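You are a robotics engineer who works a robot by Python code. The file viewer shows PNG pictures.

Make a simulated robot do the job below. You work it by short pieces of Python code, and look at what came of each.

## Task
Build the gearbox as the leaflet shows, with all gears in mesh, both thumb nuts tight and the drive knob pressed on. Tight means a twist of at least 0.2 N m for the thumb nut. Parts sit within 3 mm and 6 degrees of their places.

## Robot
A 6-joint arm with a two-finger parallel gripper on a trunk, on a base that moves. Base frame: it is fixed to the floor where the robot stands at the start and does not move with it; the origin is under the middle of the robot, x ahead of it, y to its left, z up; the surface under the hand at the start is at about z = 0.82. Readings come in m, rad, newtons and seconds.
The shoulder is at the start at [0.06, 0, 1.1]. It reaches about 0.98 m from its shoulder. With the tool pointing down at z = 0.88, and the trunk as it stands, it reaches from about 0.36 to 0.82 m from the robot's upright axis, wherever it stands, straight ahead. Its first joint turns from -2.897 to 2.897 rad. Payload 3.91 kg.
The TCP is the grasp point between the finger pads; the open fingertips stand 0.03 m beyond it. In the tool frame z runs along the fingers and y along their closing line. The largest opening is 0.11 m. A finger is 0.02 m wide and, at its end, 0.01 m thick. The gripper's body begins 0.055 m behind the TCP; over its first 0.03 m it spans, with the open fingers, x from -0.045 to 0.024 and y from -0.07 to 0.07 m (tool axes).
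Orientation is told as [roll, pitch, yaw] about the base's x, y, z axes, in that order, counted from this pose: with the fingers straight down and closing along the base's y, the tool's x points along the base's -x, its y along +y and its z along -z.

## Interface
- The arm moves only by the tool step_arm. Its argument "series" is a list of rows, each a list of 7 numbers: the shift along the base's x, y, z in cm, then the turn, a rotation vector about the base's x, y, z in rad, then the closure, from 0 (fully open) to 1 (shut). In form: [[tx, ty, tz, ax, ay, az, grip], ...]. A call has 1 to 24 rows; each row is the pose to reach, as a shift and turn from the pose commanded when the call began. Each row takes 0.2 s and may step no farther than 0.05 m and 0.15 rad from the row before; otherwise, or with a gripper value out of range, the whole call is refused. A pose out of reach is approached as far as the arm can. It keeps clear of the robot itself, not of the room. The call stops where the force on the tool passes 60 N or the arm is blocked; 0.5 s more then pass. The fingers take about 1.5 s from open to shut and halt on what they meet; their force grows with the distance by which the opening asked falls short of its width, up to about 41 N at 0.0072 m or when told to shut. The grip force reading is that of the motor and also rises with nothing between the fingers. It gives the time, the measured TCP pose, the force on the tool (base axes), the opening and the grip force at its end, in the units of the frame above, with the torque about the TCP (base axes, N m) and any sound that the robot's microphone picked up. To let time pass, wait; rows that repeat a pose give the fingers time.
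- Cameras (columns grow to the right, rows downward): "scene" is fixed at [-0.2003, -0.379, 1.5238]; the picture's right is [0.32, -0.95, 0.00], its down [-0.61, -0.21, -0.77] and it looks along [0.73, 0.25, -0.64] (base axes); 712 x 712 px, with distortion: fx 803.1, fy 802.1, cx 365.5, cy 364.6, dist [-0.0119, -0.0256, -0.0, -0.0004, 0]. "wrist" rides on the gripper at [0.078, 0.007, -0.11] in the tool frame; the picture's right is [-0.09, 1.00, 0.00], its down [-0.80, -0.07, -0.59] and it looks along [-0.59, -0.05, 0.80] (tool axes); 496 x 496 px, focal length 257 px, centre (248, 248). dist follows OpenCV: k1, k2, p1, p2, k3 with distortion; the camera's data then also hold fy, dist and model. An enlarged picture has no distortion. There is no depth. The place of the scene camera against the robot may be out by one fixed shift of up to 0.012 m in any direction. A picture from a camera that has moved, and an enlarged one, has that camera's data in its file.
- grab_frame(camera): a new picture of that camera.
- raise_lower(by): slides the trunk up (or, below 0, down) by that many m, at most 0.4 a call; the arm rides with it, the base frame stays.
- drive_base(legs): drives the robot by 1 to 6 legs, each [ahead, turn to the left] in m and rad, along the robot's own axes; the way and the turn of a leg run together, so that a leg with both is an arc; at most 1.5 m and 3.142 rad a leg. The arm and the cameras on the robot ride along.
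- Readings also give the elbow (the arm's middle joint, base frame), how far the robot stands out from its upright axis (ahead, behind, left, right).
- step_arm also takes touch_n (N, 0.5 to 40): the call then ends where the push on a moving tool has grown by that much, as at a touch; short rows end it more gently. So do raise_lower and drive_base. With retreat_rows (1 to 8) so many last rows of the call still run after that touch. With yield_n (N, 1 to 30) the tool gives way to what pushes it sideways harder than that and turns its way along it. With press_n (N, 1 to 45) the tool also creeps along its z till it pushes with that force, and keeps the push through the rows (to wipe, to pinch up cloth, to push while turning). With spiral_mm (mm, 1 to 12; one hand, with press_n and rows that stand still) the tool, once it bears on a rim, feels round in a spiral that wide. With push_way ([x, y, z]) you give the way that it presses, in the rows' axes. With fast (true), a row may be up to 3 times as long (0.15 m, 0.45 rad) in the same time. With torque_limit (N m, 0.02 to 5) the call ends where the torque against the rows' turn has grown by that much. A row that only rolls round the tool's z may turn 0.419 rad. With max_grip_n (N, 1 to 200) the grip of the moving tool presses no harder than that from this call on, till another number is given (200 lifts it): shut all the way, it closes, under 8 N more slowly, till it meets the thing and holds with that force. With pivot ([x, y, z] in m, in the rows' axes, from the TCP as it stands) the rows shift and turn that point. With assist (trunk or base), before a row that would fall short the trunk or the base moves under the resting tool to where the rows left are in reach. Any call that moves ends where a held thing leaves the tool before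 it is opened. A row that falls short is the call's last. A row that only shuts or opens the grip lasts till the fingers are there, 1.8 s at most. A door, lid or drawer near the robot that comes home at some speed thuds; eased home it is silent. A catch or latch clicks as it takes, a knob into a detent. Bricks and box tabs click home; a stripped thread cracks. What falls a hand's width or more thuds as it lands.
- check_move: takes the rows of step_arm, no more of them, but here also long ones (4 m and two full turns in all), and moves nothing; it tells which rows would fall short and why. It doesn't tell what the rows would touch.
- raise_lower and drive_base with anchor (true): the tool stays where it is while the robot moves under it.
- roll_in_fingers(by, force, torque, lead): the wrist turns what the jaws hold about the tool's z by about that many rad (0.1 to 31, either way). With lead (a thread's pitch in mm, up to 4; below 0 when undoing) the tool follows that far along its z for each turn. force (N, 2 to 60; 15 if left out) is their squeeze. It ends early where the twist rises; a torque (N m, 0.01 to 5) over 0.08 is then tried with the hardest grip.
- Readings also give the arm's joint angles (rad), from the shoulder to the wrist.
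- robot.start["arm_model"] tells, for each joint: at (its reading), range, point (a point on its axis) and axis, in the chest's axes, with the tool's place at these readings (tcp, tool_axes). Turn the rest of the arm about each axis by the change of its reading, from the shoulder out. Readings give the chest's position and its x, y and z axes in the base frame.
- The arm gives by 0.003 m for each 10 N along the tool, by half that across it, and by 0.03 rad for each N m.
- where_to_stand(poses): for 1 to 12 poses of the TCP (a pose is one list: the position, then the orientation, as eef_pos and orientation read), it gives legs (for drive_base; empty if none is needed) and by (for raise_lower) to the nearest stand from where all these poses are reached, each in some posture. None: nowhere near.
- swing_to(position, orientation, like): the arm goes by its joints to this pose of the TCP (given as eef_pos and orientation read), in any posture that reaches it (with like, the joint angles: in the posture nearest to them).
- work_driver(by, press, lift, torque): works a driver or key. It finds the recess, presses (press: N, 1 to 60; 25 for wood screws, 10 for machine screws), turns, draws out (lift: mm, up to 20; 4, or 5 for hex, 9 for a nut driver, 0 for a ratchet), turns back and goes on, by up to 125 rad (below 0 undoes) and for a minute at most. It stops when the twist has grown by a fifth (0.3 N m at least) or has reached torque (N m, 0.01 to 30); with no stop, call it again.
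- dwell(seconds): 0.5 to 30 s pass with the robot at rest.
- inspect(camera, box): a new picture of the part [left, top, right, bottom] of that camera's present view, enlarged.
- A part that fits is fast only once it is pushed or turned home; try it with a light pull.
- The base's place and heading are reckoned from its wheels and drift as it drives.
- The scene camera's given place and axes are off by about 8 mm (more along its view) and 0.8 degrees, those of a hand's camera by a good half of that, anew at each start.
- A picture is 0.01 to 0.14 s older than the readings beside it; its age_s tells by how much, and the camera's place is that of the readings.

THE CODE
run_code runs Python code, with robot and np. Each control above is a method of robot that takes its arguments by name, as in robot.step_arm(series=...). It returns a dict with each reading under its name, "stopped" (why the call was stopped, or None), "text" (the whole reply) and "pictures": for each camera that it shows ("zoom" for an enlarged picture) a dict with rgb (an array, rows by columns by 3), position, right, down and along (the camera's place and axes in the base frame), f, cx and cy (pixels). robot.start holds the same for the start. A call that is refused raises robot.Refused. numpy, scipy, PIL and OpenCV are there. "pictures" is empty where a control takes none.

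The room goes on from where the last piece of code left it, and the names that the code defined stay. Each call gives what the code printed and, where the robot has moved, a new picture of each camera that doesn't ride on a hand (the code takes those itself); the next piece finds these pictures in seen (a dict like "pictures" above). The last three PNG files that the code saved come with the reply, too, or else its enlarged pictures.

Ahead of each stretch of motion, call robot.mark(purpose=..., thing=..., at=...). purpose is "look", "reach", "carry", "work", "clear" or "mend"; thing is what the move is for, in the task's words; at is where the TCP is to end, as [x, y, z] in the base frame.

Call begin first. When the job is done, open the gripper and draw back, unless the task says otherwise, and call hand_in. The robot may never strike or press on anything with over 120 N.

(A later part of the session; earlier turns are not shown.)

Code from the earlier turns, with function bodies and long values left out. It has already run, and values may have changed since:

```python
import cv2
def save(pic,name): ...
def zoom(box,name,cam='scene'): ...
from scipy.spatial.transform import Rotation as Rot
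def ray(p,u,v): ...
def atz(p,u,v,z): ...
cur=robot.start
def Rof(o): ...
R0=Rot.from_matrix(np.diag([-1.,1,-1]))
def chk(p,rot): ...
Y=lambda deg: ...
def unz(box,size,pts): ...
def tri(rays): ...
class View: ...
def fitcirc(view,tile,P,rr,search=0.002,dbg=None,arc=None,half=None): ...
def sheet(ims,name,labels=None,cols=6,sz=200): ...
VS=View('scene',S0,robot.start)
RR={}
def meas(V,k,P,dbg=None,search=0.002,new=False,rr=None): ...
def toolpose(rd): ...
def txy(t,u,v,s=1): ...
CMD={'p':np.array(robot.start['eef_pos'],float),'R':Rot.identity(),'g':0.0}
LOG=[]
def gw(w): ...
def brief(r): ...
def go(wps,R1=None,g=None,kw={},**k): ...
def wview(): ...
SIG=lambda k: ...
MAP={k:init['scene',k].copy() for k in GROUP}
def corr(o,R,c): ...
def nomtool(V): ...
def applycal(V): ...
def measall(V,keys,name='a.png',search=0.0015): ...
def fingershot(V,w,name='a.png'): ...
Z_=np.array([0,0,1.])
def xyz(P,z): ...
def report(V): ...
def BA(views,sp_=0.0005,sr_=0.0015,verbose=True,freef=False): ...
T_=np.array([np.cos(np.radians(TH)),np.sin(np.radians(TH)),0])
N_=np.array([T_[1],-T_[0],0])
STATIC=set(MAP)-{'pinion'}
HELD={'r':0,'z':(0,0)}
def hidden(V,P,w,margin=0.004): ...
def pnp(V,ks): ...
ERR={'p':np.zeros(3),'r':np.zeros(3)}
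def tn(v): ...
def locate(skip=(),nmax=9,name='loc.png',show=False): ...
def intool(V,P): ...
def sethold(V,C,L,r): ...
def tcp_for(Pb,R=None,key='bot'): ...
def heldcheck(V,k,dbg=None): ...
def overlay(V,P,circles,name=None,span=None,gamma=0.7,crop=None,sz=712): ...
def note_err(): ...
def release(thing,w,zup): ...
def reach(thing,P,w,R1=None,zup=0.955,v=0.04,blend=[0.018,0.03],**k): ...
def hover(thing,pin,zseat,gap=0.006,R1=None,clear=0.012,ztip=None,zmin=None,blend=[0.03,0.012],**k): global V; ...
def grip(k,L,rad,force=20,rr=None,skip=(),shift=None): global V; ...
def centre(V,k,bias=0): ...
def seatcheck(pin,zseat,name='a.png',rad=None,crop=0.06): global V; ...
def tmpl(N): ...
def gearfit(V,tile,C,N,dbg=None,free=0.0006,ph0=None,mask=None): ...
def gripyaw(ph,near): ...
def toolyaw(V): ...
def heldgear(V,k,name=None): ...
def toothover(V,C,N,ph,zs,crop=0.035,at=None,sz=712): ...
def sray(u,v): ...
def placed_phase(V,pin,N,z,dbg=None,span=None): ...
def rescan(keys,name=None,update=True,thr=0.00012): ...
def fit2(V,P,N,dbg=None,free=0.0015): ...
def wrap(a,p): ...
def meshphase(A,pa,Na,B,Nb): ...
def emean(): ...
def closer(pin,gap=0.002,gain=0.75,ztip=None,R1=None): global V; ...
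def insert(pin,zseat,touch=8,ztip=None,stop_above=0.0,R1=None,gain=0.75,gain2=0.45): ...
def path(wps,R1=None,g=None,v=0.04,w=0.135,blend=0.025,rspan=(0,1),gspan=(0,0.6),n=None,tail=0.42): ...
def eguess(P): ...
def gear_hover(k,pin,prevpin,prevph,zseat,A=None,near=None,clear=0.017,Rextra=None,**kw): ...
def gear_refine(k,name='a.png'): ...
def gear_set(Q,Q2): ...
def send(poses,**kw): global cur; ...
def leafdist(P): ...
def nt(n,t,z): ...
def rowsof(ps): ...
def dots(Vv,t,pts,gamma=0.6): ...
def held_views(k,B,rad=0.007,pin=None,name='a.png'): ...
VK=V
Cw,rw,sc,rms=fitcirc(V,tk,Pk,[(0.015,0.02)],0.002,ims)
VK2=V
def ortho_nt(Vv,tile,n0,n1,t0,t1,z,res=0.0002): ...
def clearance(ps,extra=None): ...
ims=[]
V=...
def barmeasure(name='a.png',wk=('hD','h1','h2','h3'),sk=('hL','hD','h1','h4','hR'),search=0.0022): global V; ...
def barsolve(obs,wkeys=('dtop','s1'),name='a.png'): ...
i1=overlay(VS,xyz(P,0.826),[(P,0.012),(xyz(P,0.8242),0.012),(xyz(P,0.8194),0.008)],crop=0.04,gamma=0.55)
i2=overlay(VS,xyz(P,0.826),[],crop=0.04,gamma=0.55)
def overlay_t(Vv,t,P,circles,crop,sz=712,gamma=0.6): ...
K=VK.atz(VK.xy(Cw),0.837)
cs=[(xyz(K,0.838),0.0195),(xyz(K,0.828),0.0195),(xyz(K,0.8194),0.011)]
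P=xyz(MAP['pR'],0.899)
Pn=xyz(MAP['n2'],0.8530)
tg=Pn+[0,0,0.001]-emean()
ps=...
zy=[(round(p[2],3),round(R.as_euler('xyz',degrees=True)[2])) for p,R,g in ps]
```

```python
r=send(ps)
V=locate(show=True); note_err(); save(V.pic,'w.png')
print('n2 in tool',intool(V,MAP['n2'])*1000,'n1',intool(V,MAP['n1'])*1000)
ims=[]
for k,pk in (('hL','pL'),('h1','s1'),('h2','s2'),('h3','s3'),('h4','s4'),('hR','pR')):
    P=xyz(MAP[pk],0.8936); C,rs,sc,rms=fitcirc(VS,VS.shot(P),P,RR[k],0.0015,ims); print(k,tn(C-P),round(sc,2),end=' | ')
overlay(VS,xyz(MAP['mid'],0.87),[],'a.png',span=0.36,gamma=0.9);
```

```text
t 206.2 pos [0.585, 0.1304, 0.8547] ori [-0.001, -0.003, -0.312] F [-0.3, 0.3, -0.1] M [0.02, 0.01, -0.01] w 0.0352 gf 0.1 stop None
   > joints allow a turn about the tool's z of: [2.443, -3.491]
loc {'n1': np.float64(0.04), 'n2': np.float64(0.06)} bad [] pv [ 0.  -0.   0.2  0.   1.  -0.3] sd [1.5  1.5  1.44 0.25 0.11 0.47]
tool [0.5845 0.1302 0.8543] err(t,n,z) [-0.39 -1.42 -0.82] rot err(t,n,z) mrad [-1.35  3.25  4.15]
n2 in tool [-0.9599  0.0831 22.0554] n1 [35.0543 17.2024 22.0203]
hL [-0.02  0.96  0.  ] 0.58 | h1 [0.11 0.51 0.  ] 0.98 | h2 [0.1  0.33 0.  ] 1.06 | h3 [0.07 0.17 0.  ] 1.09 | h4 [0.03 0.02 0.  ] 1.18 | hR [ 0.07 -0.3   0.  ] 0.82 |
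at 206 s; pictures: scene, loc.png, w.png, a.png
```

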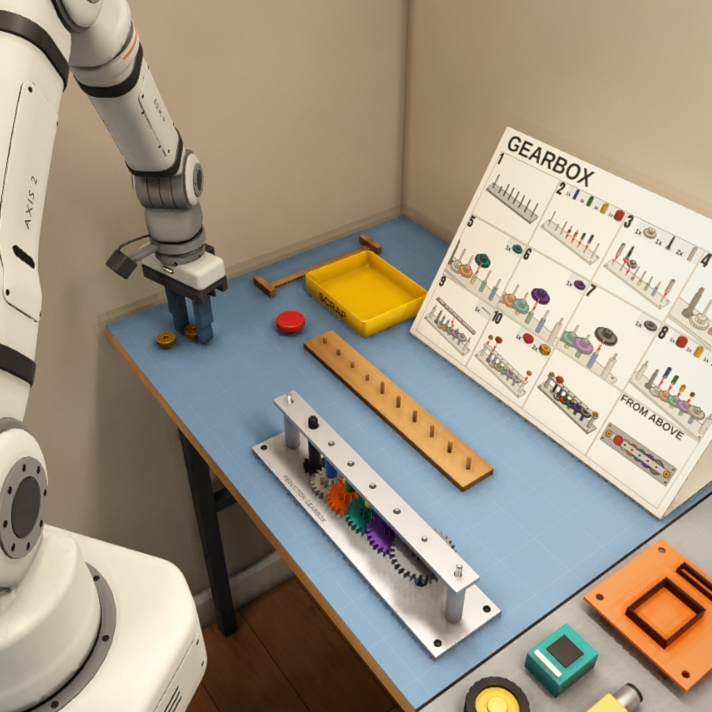

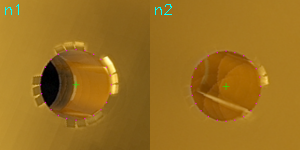

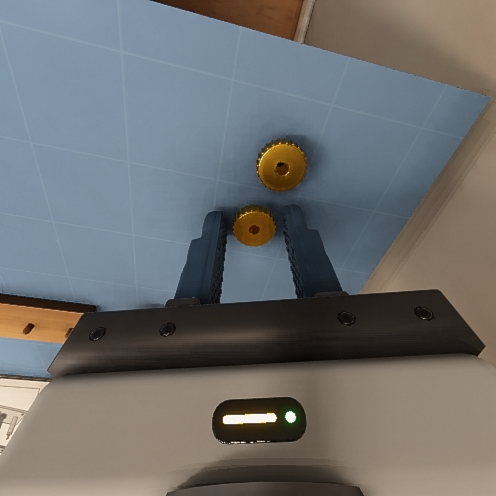

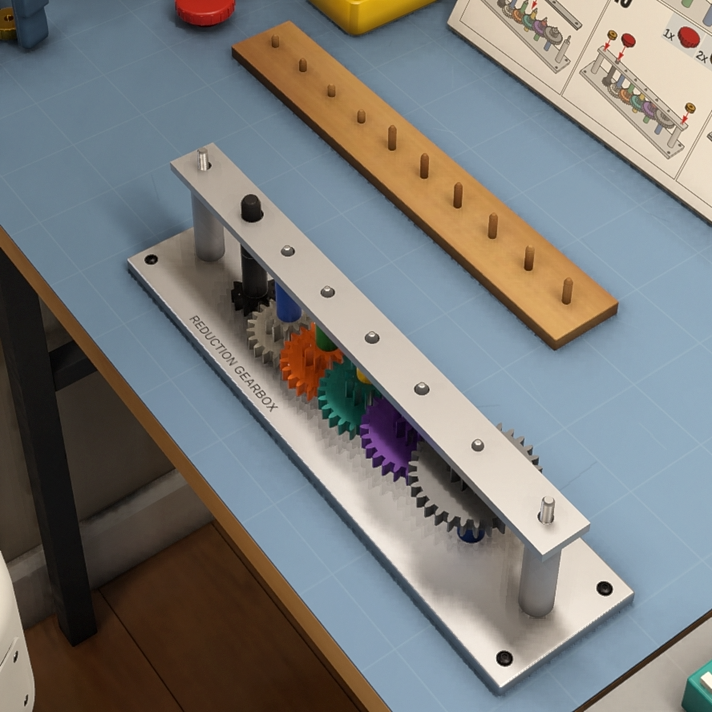

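```python
t,d=grip('n2',0.0128,0.013,force=20,shift=0.8*centre(V,'n2')+[0,0,-0.0008])
C=V.tool[0]+V.tool[1]@HELD['top']
overlay(V,C,[(C,0.012),(C,0.0034)],'a.png',crop=0.04);
```

```text
t 207.5 pos [0.5852, 0.1304, 0.8537] ori [-0.001, -0.001, -0.312] F [0.1, -0.3, 1.1] M [0.03, 0.04, 0.0] w 0.0237 gf 19.8 stop None
   > joints allow a turn about the tool's z of: [2.443, -3.491]
loc {'n1': np.float64(0.02)} bad [] pv [ 0.1  0.  -0.1 -0.1  1.  -0. ] sd [1.5  1.5  1.5  0.31 0.13 0.75]
tool [0.5848 0.1302 0.854 ] err(t,n,z) [-0.61 -1.9  -0.35] rot err(t,n,z) mrad [-0.68  2.46  3.81]
part moved [-0.03  0.06  0.  ] r 3.36 0.69 0.029
held top in tool [-0.7471  0.0016 21.7217]
at 208 s; pictures: scene, a.png
```

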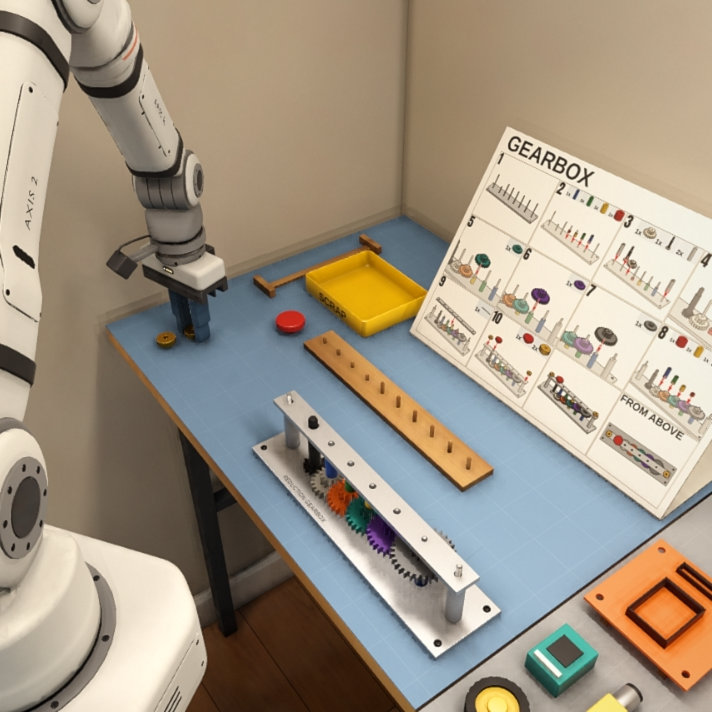

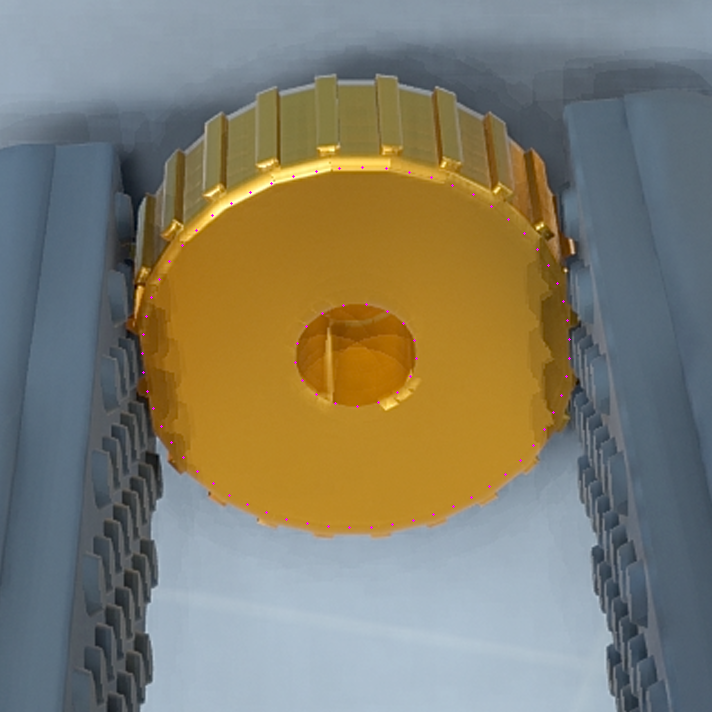

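```python
STATIC.discard('n2'); STATIC.add('dtop'); STATIC.discard('mid')
R1=Y(148); ERR['r']=np.zeros(3)
tg=tcp_for(MAP['pL']+[0,0,0.005],R1)-emean(); zu=tg[2]+0.014
robot.mark(purpose='carry',thing='thumb nut',at=list(map(float,tcp_for(MAP['pL'],R1))))
ps=path([xyz(CMD['p'],zu),xyz(tg,zu),tg],R1,v=0.04,w=0.148,blend=[0.06,0.014],rspan=(0.0,1.0),tail=0.4); print(len(ps),clearance(ps))
print([(round(p[2],3),round(R.as_euler('xyz',degrees=True)[2])) for p,R,g in ps])
print(robot.check_move(series=rowsof(ps[:24]))['text'])
```

```text
24 [0.234 0.057]
[(np.float64(0.856), -17), (np.float64(0.863), -13), (np.float64(0.874), -8), (np.float64(0.889), 0), (np.float64(0.908), 9), (np.float64(0.931), 17), (np.float64(0.949), 26), (np.float64(0.959), 34), (np.float64(0.961), 42), (np.float64(0.961), 51), (np.float64(0.961), 59), (np.float64(0.961), 68), (np.float64(0.961), 76), (np.float64(0.961), 84), (np.float64(0.961), 93), (np.float64(0.961), 101), (np.float64(0.961), 109), (np.float64(0.961), 118), (np.float64(0.96), 126), (np.float64(0.956), 134), (np.float64(0.952), 140), (np.float64(0.949), 145), (np.float64(0.947), 147), (np.float64(0.947), 148)]
every row is in reach
at 208 s; pictures: scene
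```

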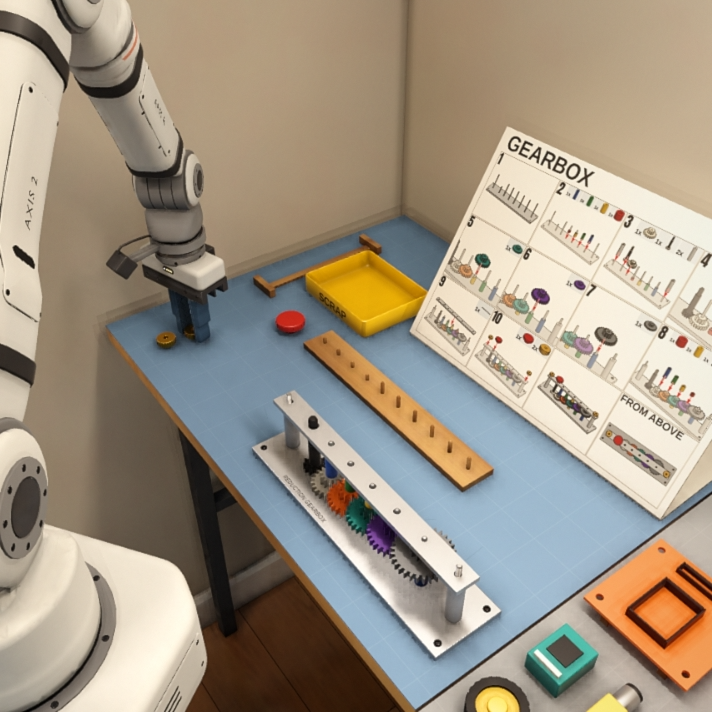

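```python
r=send(ps)
V=locate(show=True); note_err(); save(V.pic,'w.png')
def nut_tri(k,name='a.png',L=0.0128):
    ims=[]; P=V.tool[0]+V.tool[1]@HELD['top']
    Cw,rw,sw,ew=fitcirc(V,V.shot(P),P,RR[k],0.0015,ims); ts=VS.shot(P); Cs,rs,ss,es=fitcirc(VS,ts,P,RR[k],0.002,ims)
    Q,e=tri([VS.ray(VS.xy(Cs)),V.ray(V.xy(Cw))]); print('wrist',tn(Cw-P),round(sw,2),'scene',tn(Cs-P),round(ss,2),round(es*1000,3),'Q-P',tn(Q-P),'miss',round(e[0]*2000,2))
    ims.append(overlay_t(VS,ts,P-[0,0,0.008],[(P,0.012),(P-[0,0,0.0087],0.0125)],0.055)); sheet(ims,name,cols=3,sz=500)
    return Q,Cw,Cs
Q,Cw,Cs=nut_tri('n2')
B=V.tool[0]+V.tool[1]@HELD['bot']; print('bottom - tip',tn(B-MAP['pL']))
```

```text
t 212.6 pos [0.4305, -0.0829, 0.9469] ori [-0.002, -0.002, 2.582] F [0.0, -0.6, -0.5] M [-0.01, 0.02, 0.01] w 0.0239 gf 19.3 stop None
   > joints allow a turn about the tool's z of: [5.76, -0.175]
loc {'s1': np.float64(0.03), 's2': np.float64(0.05), 's3': np.float64(0.03), 'kLf': np.float64(0.13)} bad [] pv [ 0.3 -0.2  0.6  0.1 -0.5 -0.8] sd [1.35 1.41 1.11 0.25 0.12 0.31]
tool [ 0.4303 -0.0843  0.9466] err(t,n,z) [-0.53  1.33 -0.28] rot err(t,n,z) mrad [ 3.77  1.44 -1.16]
wrist [-0. -0.  0.] 1.05 scene [ 0.4 -0.4  0. ] 0.24 0.068 Q-P [ 0.18 -0.26 -0.07] miss 0.52
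bottom - tip [-0.52  1.73  5.83]
at 213 s; pictures: scene, loc.png, w.png, a.png
```

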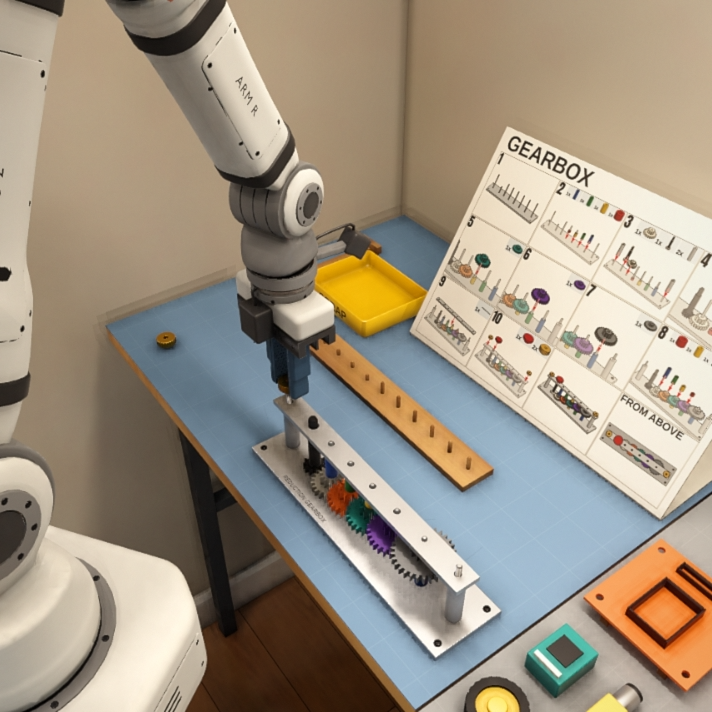

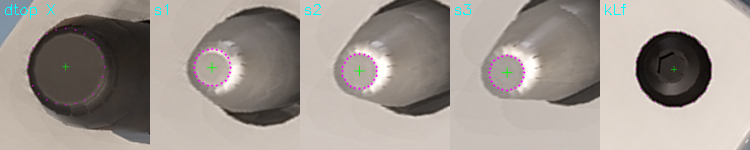

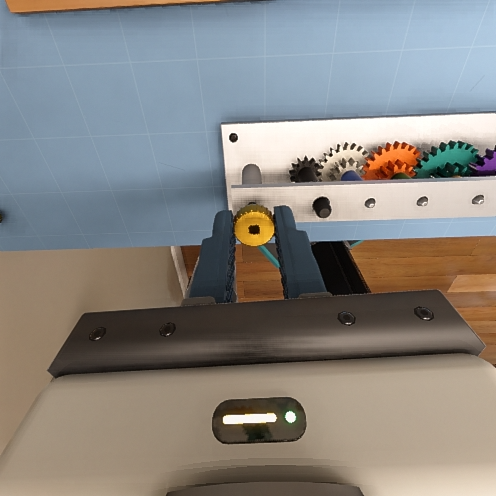

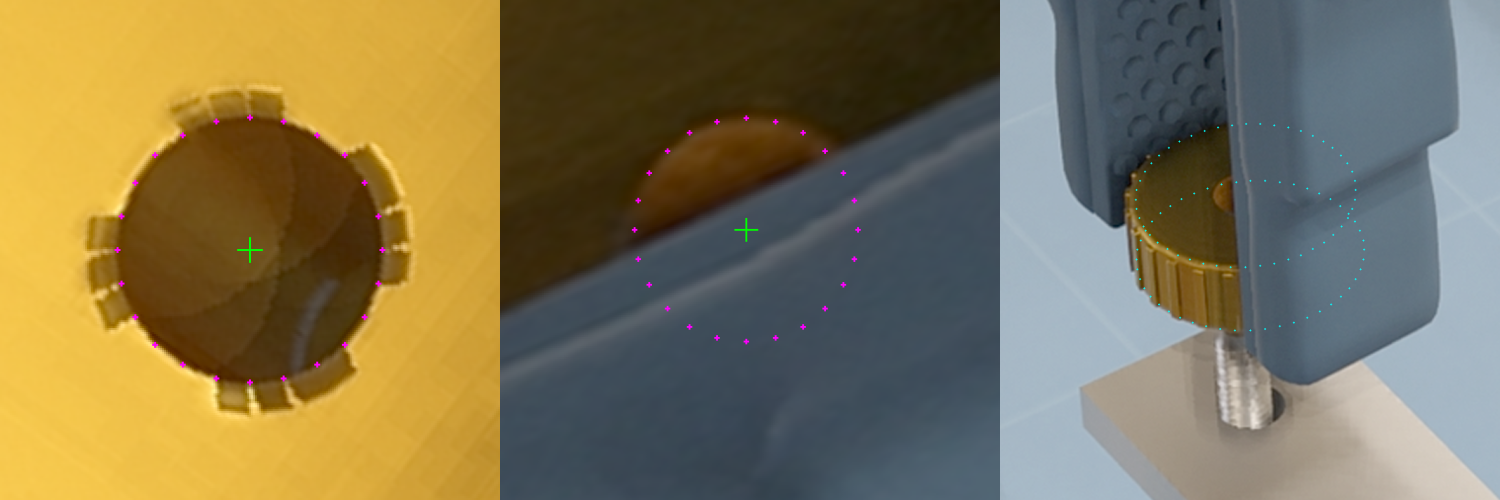

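```python
def nudge(d,touch=5,n=2,R1=None):
    p0=CMD['p'].copy(); R1=R1 or CMD['R']
    return send([(p0+np.array([d[0],d[1],d[2]*(i+1)/n]),R1,CMD['g']) for i in range(n)],touch_n=touch)
r=nudge(0.00035*T_-0.0015*N_-0.0038*Z_,R1=Rot.from_rotvec(-0.002*T_)*CMD['R'])
V=locate(); Q,Cw,Cs=nut_tri('n2')
B=V.tool[0]+V.tool[1]@HELD['bot']; print('bottom - tip',tn(B-MAP['pL']))
P=xyz(MAP['pL'],0.8936); overlay(V,B,[(B+[0,0,0.0041],0.0125),(P,0.003),(xyz(P,0.9),0.003)],'b.png',crop=0.045);
```

```text
t 213.5 pos [0.4284, -0.0816, 0.9422] ori [-0.002, -0.002, 2.58] F [-0.1, 0.0, -0.6] M [0.0, 0.01, 0.01] w 0.0239 gf 20.1 stop None
   > joints allow a turn about the tool's z of: [5.76, -0.175]
loc {'s1': np.float64(0.04), 's2': np.float64(0.04), 'kLf': np.float64(0.35)} bad [] pv [-0.  -0.3 -0.5  1.1 -0.1 -0.2] sd [1.4  1.47 1.33 0.32 0.13 0.37]
tool [ 0.4284 -0.0825  0.9413] err(t,n,z) [-0.46  0.19 -1.78] rot err(t,n,z) mrad [ 5.73  0.76 -0.87]
wrist [-0.01  0.    0.  ] 1.08 scene [1.11 0.81 0.  ] 0.23 0.053 Q-P [0.11 0.41 0.82] miss 0.31
bottom - tip [-0.12 -0.91  0.53]
at 214 s; pictures: scene, a.png, b.png
```

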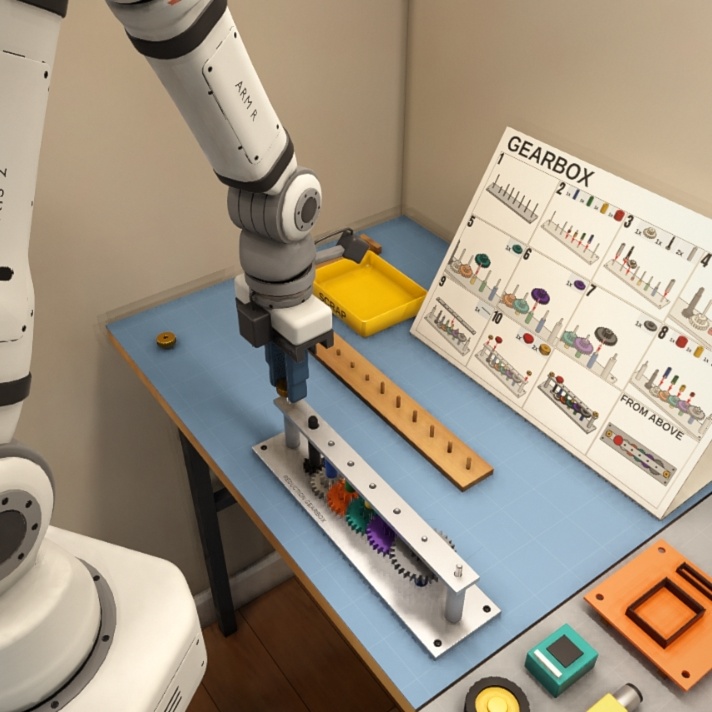

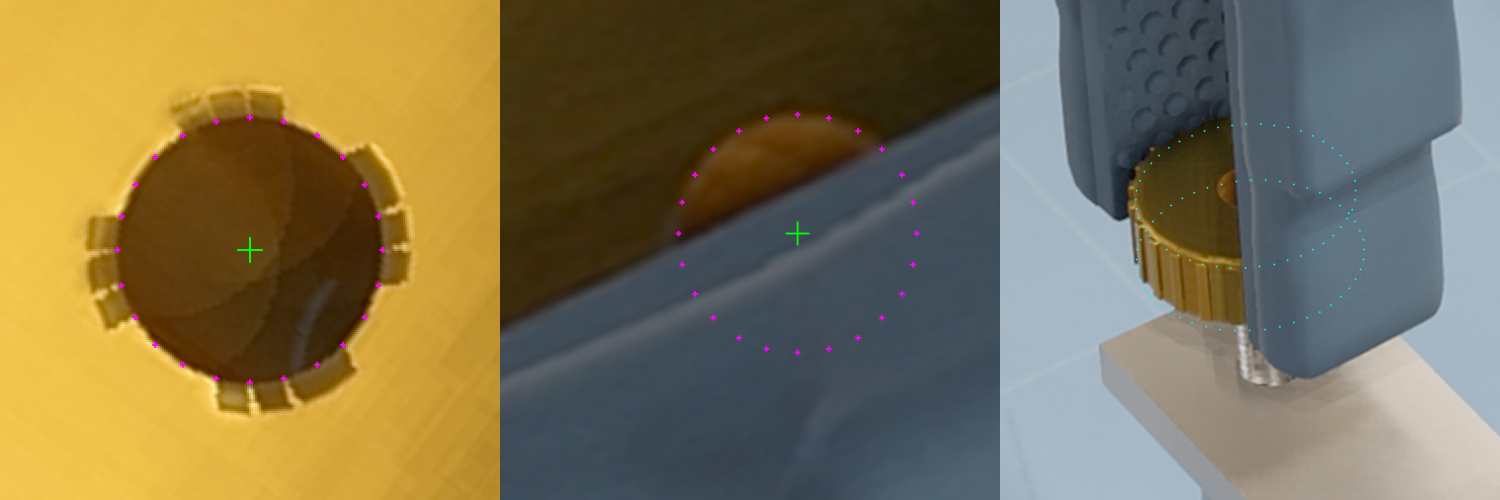

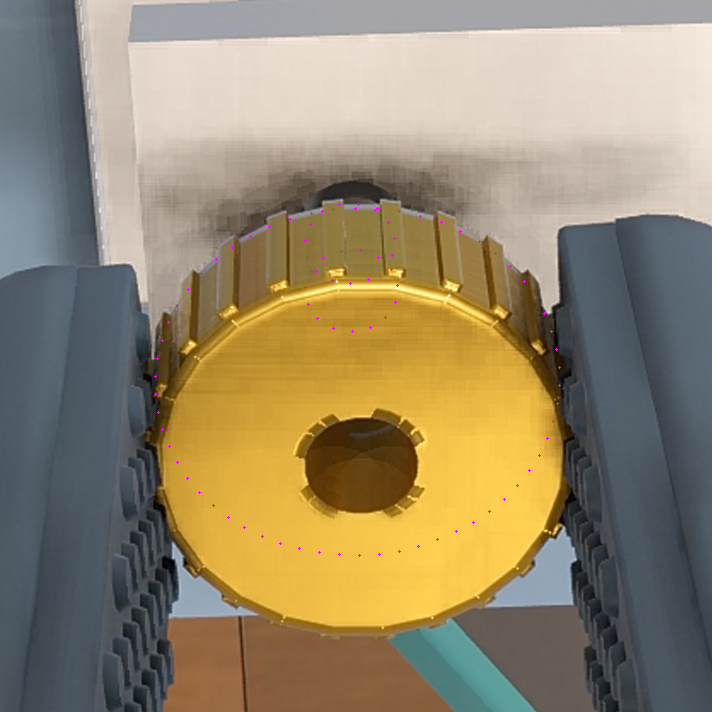

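```python
r=nudge(0.0003*N_-0.0120*Z_,touch=4,n=10)
V=locate(); Q,Cw,Cs=nut_tri('n2')
B=V.tool[0]+V.tool[1]@HELD['bot']; print('bottom - tip',tn(B-MAP['pL']),'by tri',tn(Q-[0,0,0.0128]-MAP['pL'])); print(CMD['p'])
```

```text
t 216.0 pos [0.4289, -0.0824, 0.9321] ori [-0.002, -0.002, 2.58] F [-0.3, -0.4, 0.6] M [0.0, 0.0, -0.03] w 0.0239 gf 19.9 stop stopped in row 10: the force on the tool changed by as much as was asked; the commanded pose now lies on the row's line, as far along as the tool got
   > joints allow a turn about the tool's z of: [5.76, -0.175]
   > stopped in row 10: the force on the tool changed by as much as was asked; the commanded pose now lies on the row's line, as far along as the tool got
loc {'s1': np.float64(0.04), 's2': np.float64(0.04), 'kLf': np.float64(0.26)} bad [] pv [ 0.2 -0.4 -0.3  0.8 -0.4 -0.5] sd [1.4  1.46 1.3  0.31 0.13 0.35]
tool [ 0.4287 -0.0828  0.932 ] err(t,n,z) [-0.5   0.36 -0.8 ] rot err(t,n,z) mrad [ 5.39 -0.13 -1.45]
wrist [0.01 0.4  0.  ] 0.96 scene [0.59 0.36 0.  ] 0.24 0.064 Q-P [0.16 0.34 0.19] miss 0.44
bottom - tip [-0.19 -0.42 -8.73] by tri [-0.05 -0.06 -8.54]
[ 0.4287 -0.0821  0.9328]
at 216 s; pictures: scene, a.png
```

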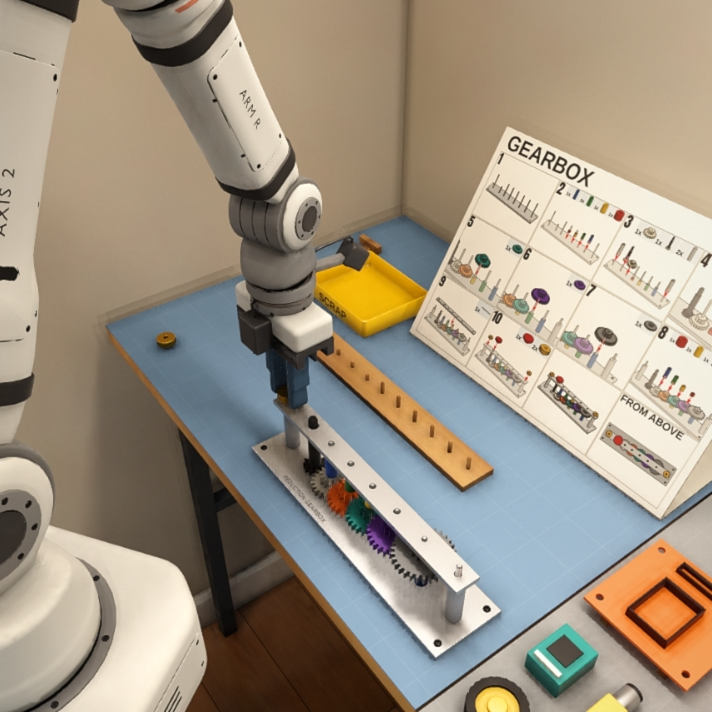

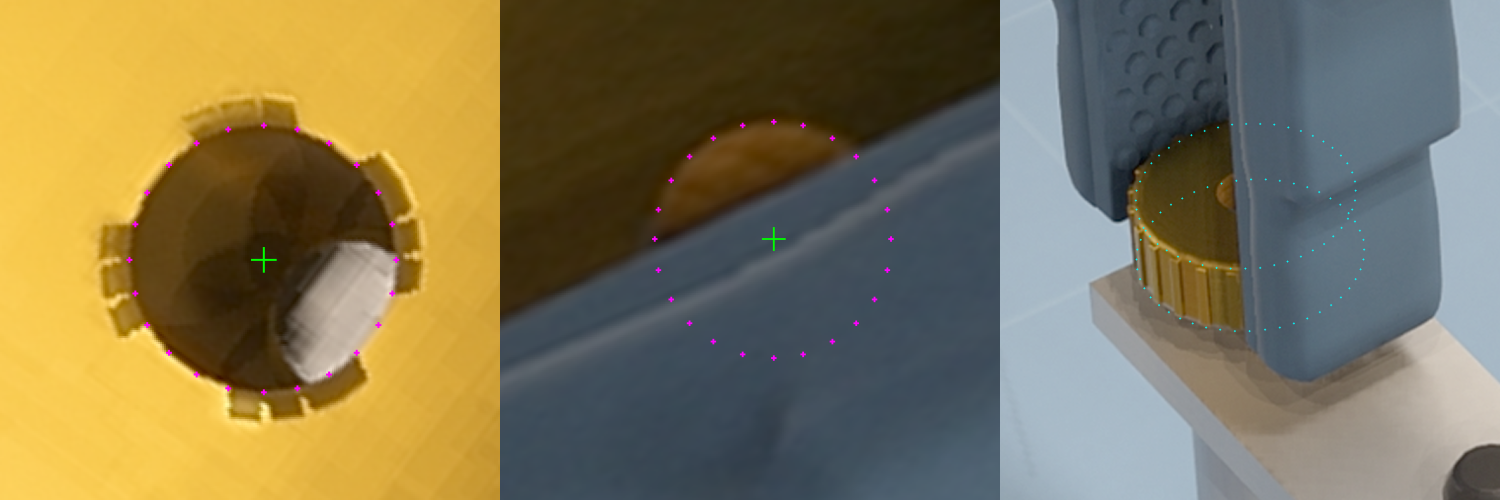

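```python
def spin(total,**kw):
    """clockwise seen from above by total rad (about the tool's z), eased"""
    global cur
    az=(CMD['R']*R0).as_matrix()[:,2]; n=int(np.ceil(abs(total)/0.39))+2
    vel=np.minimum(1,np.minimum(np.arange(1,n+1),np.arange(n,0,-1))/2.5); a=np.cumsum(vel)/vel.sum()*total
    assert np.abs(np.diff(np.r_[0,a])).max()<0.418
    r=robot.step_arm(series=[[0,0,0,*map(float,az*x),float(CMD['g'])] for x in a],**kw); cur=r
    if r['stopped']: CMD['R']=Y(np.degrees(r['orientation'][2]))
    else: CMD['R']=Rot.from_rotvec(az*total)*CMD['R']
    if kw.get('press_n'): CMD['p'][2]=r['eef_pos'][2]+0.0007-0.0003*r['contact_force'][2]*1.0
    LOG.append((dict(CMD),{k:v for k,v in r.items() if k!='pictures'})); brief(r); return r
robot.mark(purpose='work',thing='thumb nut',at=list(map(float,xyz(MAP['pL'],0.928))))
r=spin(5.5,press_n=4,torque_limit=0.2)
V=locate(show=True); Q,Cw,Cs=nut_tri('n2'); save(V.pic,'w.png')
print('by tri',tn(Q-[0,0,0.0128]-MAP['pL']),'tool - post',tn(V.tool[0]-MAP['pL']))
```

```text
t 219.8 pos [0.4281, -0.0816, 0.9309] ori [0.004, 0.001, -2.918] F [-1.0, 0.2, 3.3] M [0.0, 0.01, 0.01] w 0.0239 gf 19.8 stop None
   > joints allow a turn about the tool's z of: [0.175, -5.585]
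loc {'kLf': np.float64(0.06), 'kLn': np.float64(0.05)} bad [] pv [ 0.1  0.   0.  -0.1  0.3  0. ] sd [1.48 1.48 1.48 0.37 0.31 0.72]
tool [ 0.4288 -0.0822  0.931 ] err(t,n,z) [-0.04  0.12  0.38] rot err(t,n,z) mrad [-1.01 -2.22  2.13]
wrist [0.23 0.23 0.  ] 0.91 scene [0.7  0.45 0.  ] 0.79 0.028 Q-P [0.38 0.32 0.29] miss 0.09
by tri [ 0.07  0.07 -9.45] tool - post [ 0.29  0.18 24.78]
at 220 s; pictures: scene, loc.png, a.png, w.png
```

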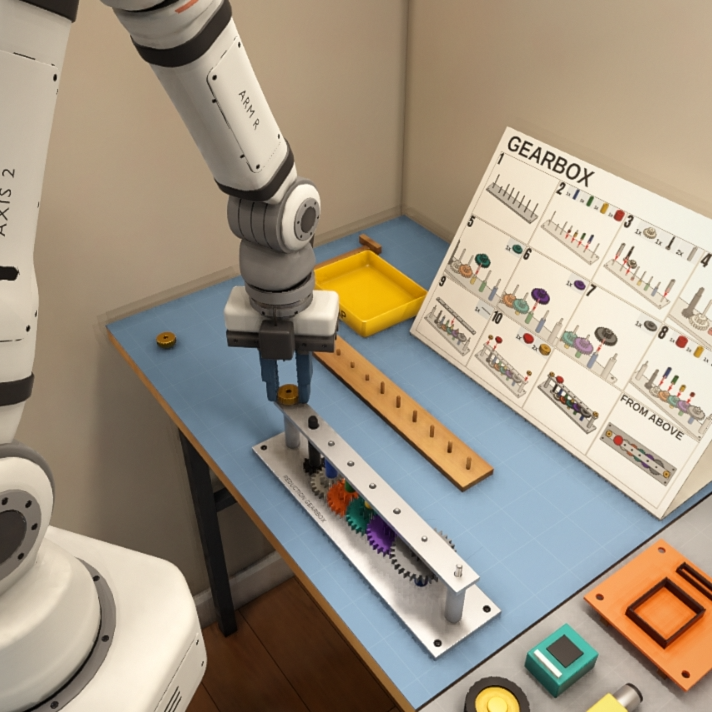

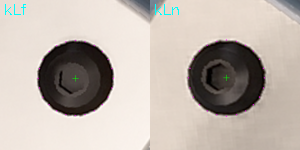

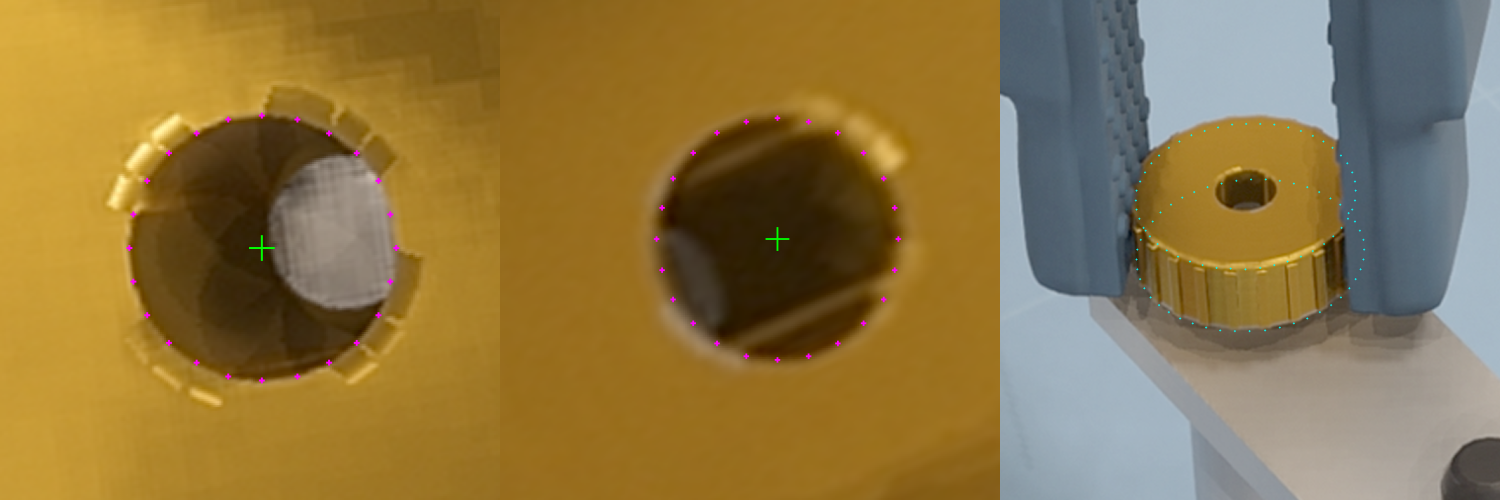

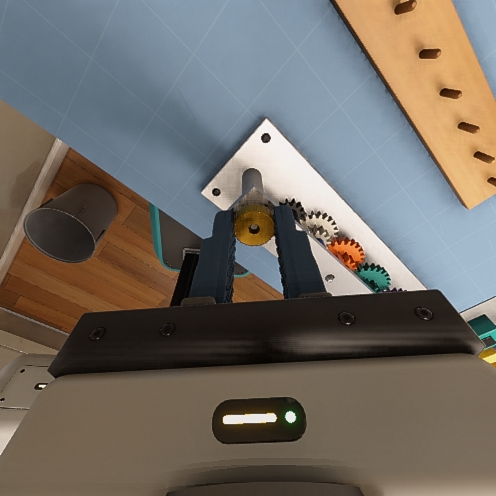

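```python
r=robot.roll_in_fingers(by=26,force=15,torque=0.32,lead=1.0); cur=r
print(r['text'])
CMD['p']=np.array(r['eef_pos'])+[0.0003,0,0.0007]; CMD['R']=Y(np.degrees(r['orientation'][2])); CMD['g']=gw(r['width'])
V=locate(); save(V.pic,'w.png')
def nut_on(pin,name='a.png',z=0.9064):
    ims=[]; P=xyz(MAP[pin],z); out=[]
    for Vv in (V,VS):
        t=Vv.shot(P); C,rs,sc,rms=fitcirc(Vv,t,P,RR['n1'],0.002,ims); out.append(Vv.ray(Vv.xy(C)))
        o,d=out[-1]; s=((P-o)[:2]@d[:2])/(d[:2]@d[:2]); print(Vv.cam,'nut top above bar mm',round(((o+s*d)[2]-0.8936)*1000,2),'score',round(sc,2))
    ims.append(overlay_t(VS,t,P-[0,0,0.006],[],0.055)); sheet(ims,name,cols=3,sz=500)
nut_on('pL')
```

```text
time_s: 287.7
eef_pos: [0.428, -0.0822, 0.929]
orientation: [-0.002, -0.012, -2.754]
contact_force: [0.5, -0.1, 1.7]
mean force: [0.39, 0.23, 0.34]
moment: [-0.01, 0.03, 0.0]
width: 0.0378
gripper_force: 0.1
joint angles: [0.218, 0.396, 0.0, 2.313, -0.012, 0.443, 2.546]
elbow: [0.2474, -0.0406, 1.4542]
trunk travel left (down, up): [-0.525, 0.085]
robot x, y, heading: [0.0009, -0.0006, 0.003]
stands out: [0.529, 0.26, 0.263, 0.263]
chest position: [-0.0004, -0.0005, 1.0999]
chest axes: [[1.0, 0.0, -0.0001], [0.0, 1.0, 0.0], [0.0001, 0.0, 1.0]]
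fingers rolled: 18.675
strokes: 7
loc {'kLf': np.float64(0.16), 'kLn': np.float64(0.04)} bad [] pv [ 0.  -0.2 -0.   0.8  0.  -0.1] sd [1.48 1.49 1.48 0.39 0.31 0.73]
tool [ 0.4271 -0.0827  0.9279] err(t,n,z) [-1.11 -0.66 -1.76] rot err(t,n,z) mrad [ 5.61 -9.52  2.32]
wrist nut top above bar mm 12.88 score 0.95
scene nut top above bar mm 13.03 score 0.75
at 288 s; pictures: scene, w.png, a.png
```

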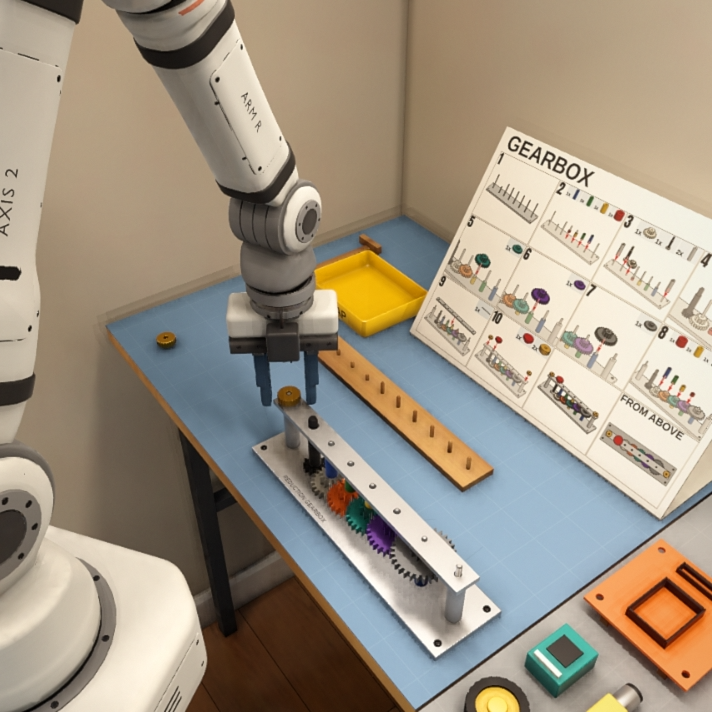

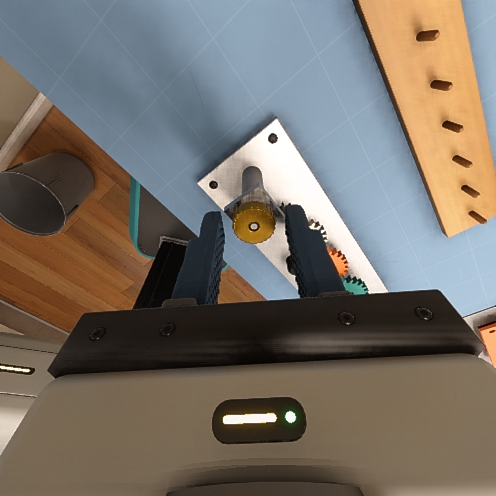

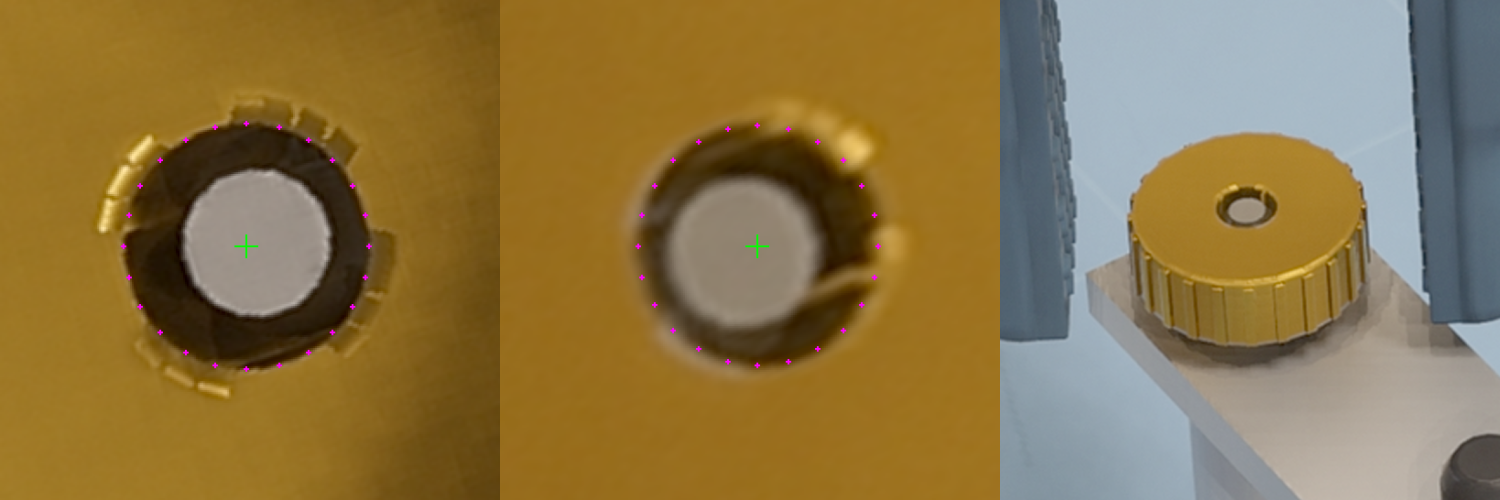

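```python
print({k:v for k,v in r.items() if k not in('pictures','text')})
```

```text
{'stopped': None, 'time_s': 287.7, 'eef_pos': [0.428, -0.0822, 0.929], 'orientation': [-0.002, -0.012, -2.754], 'contact_force': [0.5, -0.1, 1.7], 'mean force': [0.39, 0.23, 0.34], 'moment': [-0.01, 0.03, 0.0], 'width': 0.0378, 'gripper_force': 0.1, 'joint angles': [0.218, 0.396, 0.0, 2.313, -0.012, 0.443, 2.546], 'elbow': [0.2474, -0.0406, 1.4542], 'trunk travel left (down, up)': [-0.525, 0.085], 'robot x, y, heading': [0.0009, -0.0006, 0.003], 'stands out': [0.529, 0.26, 0.263, 0.263], 'chest position': [-0.0004, -0.0005, 1.0999], 'chest axes': [[1.0, 0.0, -0.0001], [0.0, 1.0, 0.0], [0.0001, 0.0, 1.0]], 'fingers rolled': 18.675, 'strokes': 7}
at 288 s; pictures: none, as the robot has not moved
```

```python
r=robot.roll_in_fingers(by=6,force=15,torque=0.32,lead=1.0); cur=r
print(r['text']); print(r['stopped'])
CMD['p']=np.array(r['eef_pos'])+[0.0003,0,0.0007]; CMD['R']=Y(np.degrees(r['orientation'][2])); CMD['g']=gw(r['width'])
V=locate(); nut_on('pL')
```

```text
time_s: 321.9
eef_pos: [0.429, -0.0813, 0.9283]
orientation: [-0.013, 0.005, -0.427]
contact_force: [-0.1, -0.4, -0.1]
mean force: [-0.03, -0.02, 0.32]
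moment: [0.01, 0.03, -0.02]
width: 0.0379
gripper_force: 0.0
joint angles: [0.213, 0.4, 0.0, 2.311, -0.028, 0.436, 0.239]
elbow: [0.2472, -0.0398, 1.456]
trunk travel left (down, up): [-0.525, 0.085]
robot x, y, heading: [0.0009, -0.0006, 0.003]
stands out: [0.483, 0.26, 0.263, 0.263]
chest position: [-0.0004, -0.0005, 1.0999]
chest axes: [[1.0, 0.0, -0.0001], [0.0, 1.0, 0.0], [0.0001, 0.0, 1.0]]
fingers rolled: 3.822
strokes: 4
stopped: the twist at the wrist rose to the torque asked for
the twist at the wrist rose to the torque asked for
loc {'dtop': np.float64(0.04), 's1': np.float64(0.05), 's2': np.float64(0.06), 'kLn': np.float64(0.46)} bad [] pv [ 0.7  0.  -0.3  0.3 -0.1  0.2] sd [1.38 1.43 1.21 0.12 0.18 0.27]
tool [ 0.4294 -0.0826  0.9277] err(t,n,z) [-1.    0.87 -1.3 ] rot err(t,n,z) mrad [ 0.05 -9.97  1.01]
wrist nut top above bar mm 13.5 score 1.0
scene nut top above bar mm 12.9 score 0.86
at 322 s; pictures: scene, a.png
```

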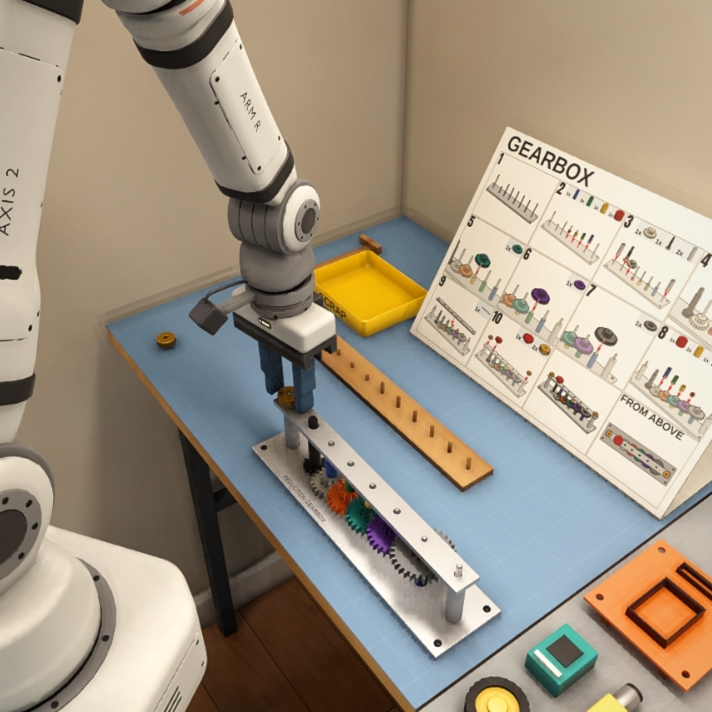

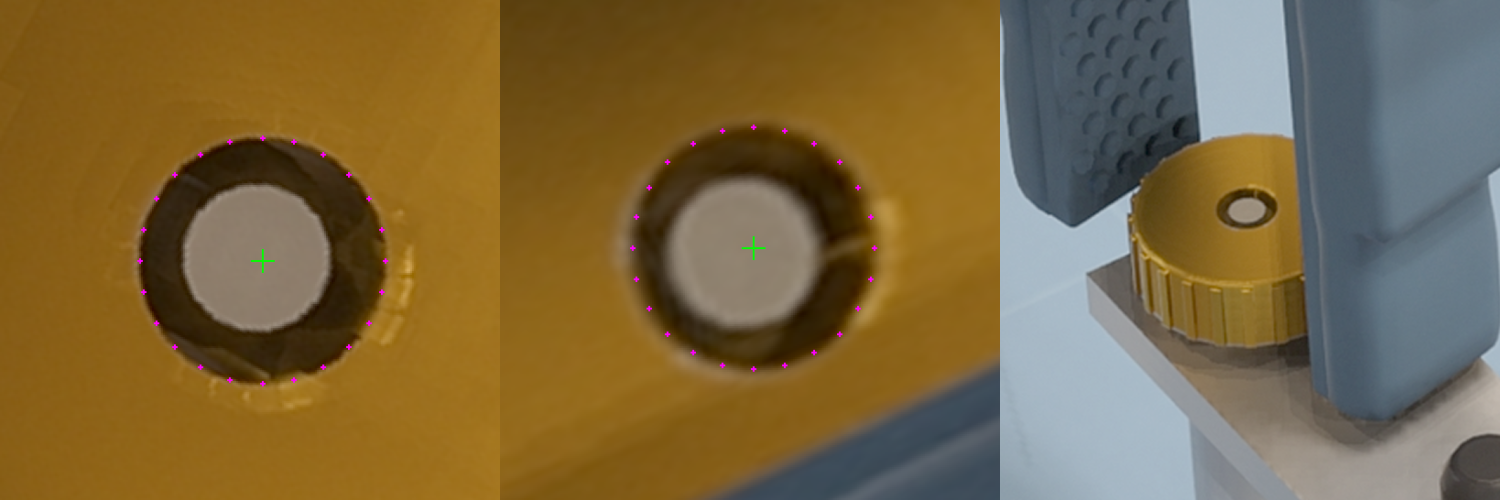

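```python
CMD['R']=Rot.from_rotvec(0.8*ERR['r'])*CMD['R']; CMD['p']=CMD['p']+0.5*(ERR['p']-emean()); HELD['r']=0
STATIC.discard('pL')
Pn=xyz(MAP['n1'],0.8535); robot.mark(purpose='reach',thing='thumb nut',at=list(map(float,Pn)))
tg=Pn+[0,0,0.001]-emean()
ps=path([xyz(CMD['p'],0.958),xyz(tg,0.958),tg],Y(45),gw(0.036),v=0.044,w=0.146,blend=[0.016,0.06],rspan=(0.15,0.85),gspan=(0.25,0.6)); print(len(ps),clearance(ps))
assert len(ps)<=24 and min(clearance(ps))>0.015
r=send(ps)
V=locate(show=True); save(V.pic,'w.png')
print('n1 in tool',intool(V,MAP['n1'])*1000)
V0_=V; nut_on('pL')
```

```text
15 [0.233 0.052]
t 325.1 pos [0.5568, 0.1571, 0.8554] ori [-0.008, 0.001, 0.788] F [-0.2, 0.0, -0.2] M [-0.04, 0.01, -0.01] w 0.0366 gf 0.1 stop None
   > joints allow a turn about the tool's z of: [3.491, -2.443]
loc {'n1': np.float64(0.02)} bad [] pv [-0.1 -0.  -0.   0.1 -0.7 -0.2] sd [1.5  1.5  1.5  0.35 0.33 0.7 ]
tool [0.5562 0.1562 0.8556] err(t,n,z) [-0.99  0.01  0.03] rot err(t,n,z) mrad [-5.49 -2.09  6.2 ]
n1 in tool [-0.9477  0.7762 23.3657]
wrist nut top above bar mm 12.45 score 0.0
scene nut top above bar mm 12.87 score 0.77
at 325 s; pictures: scene, loc.png, w.png, a.png
```

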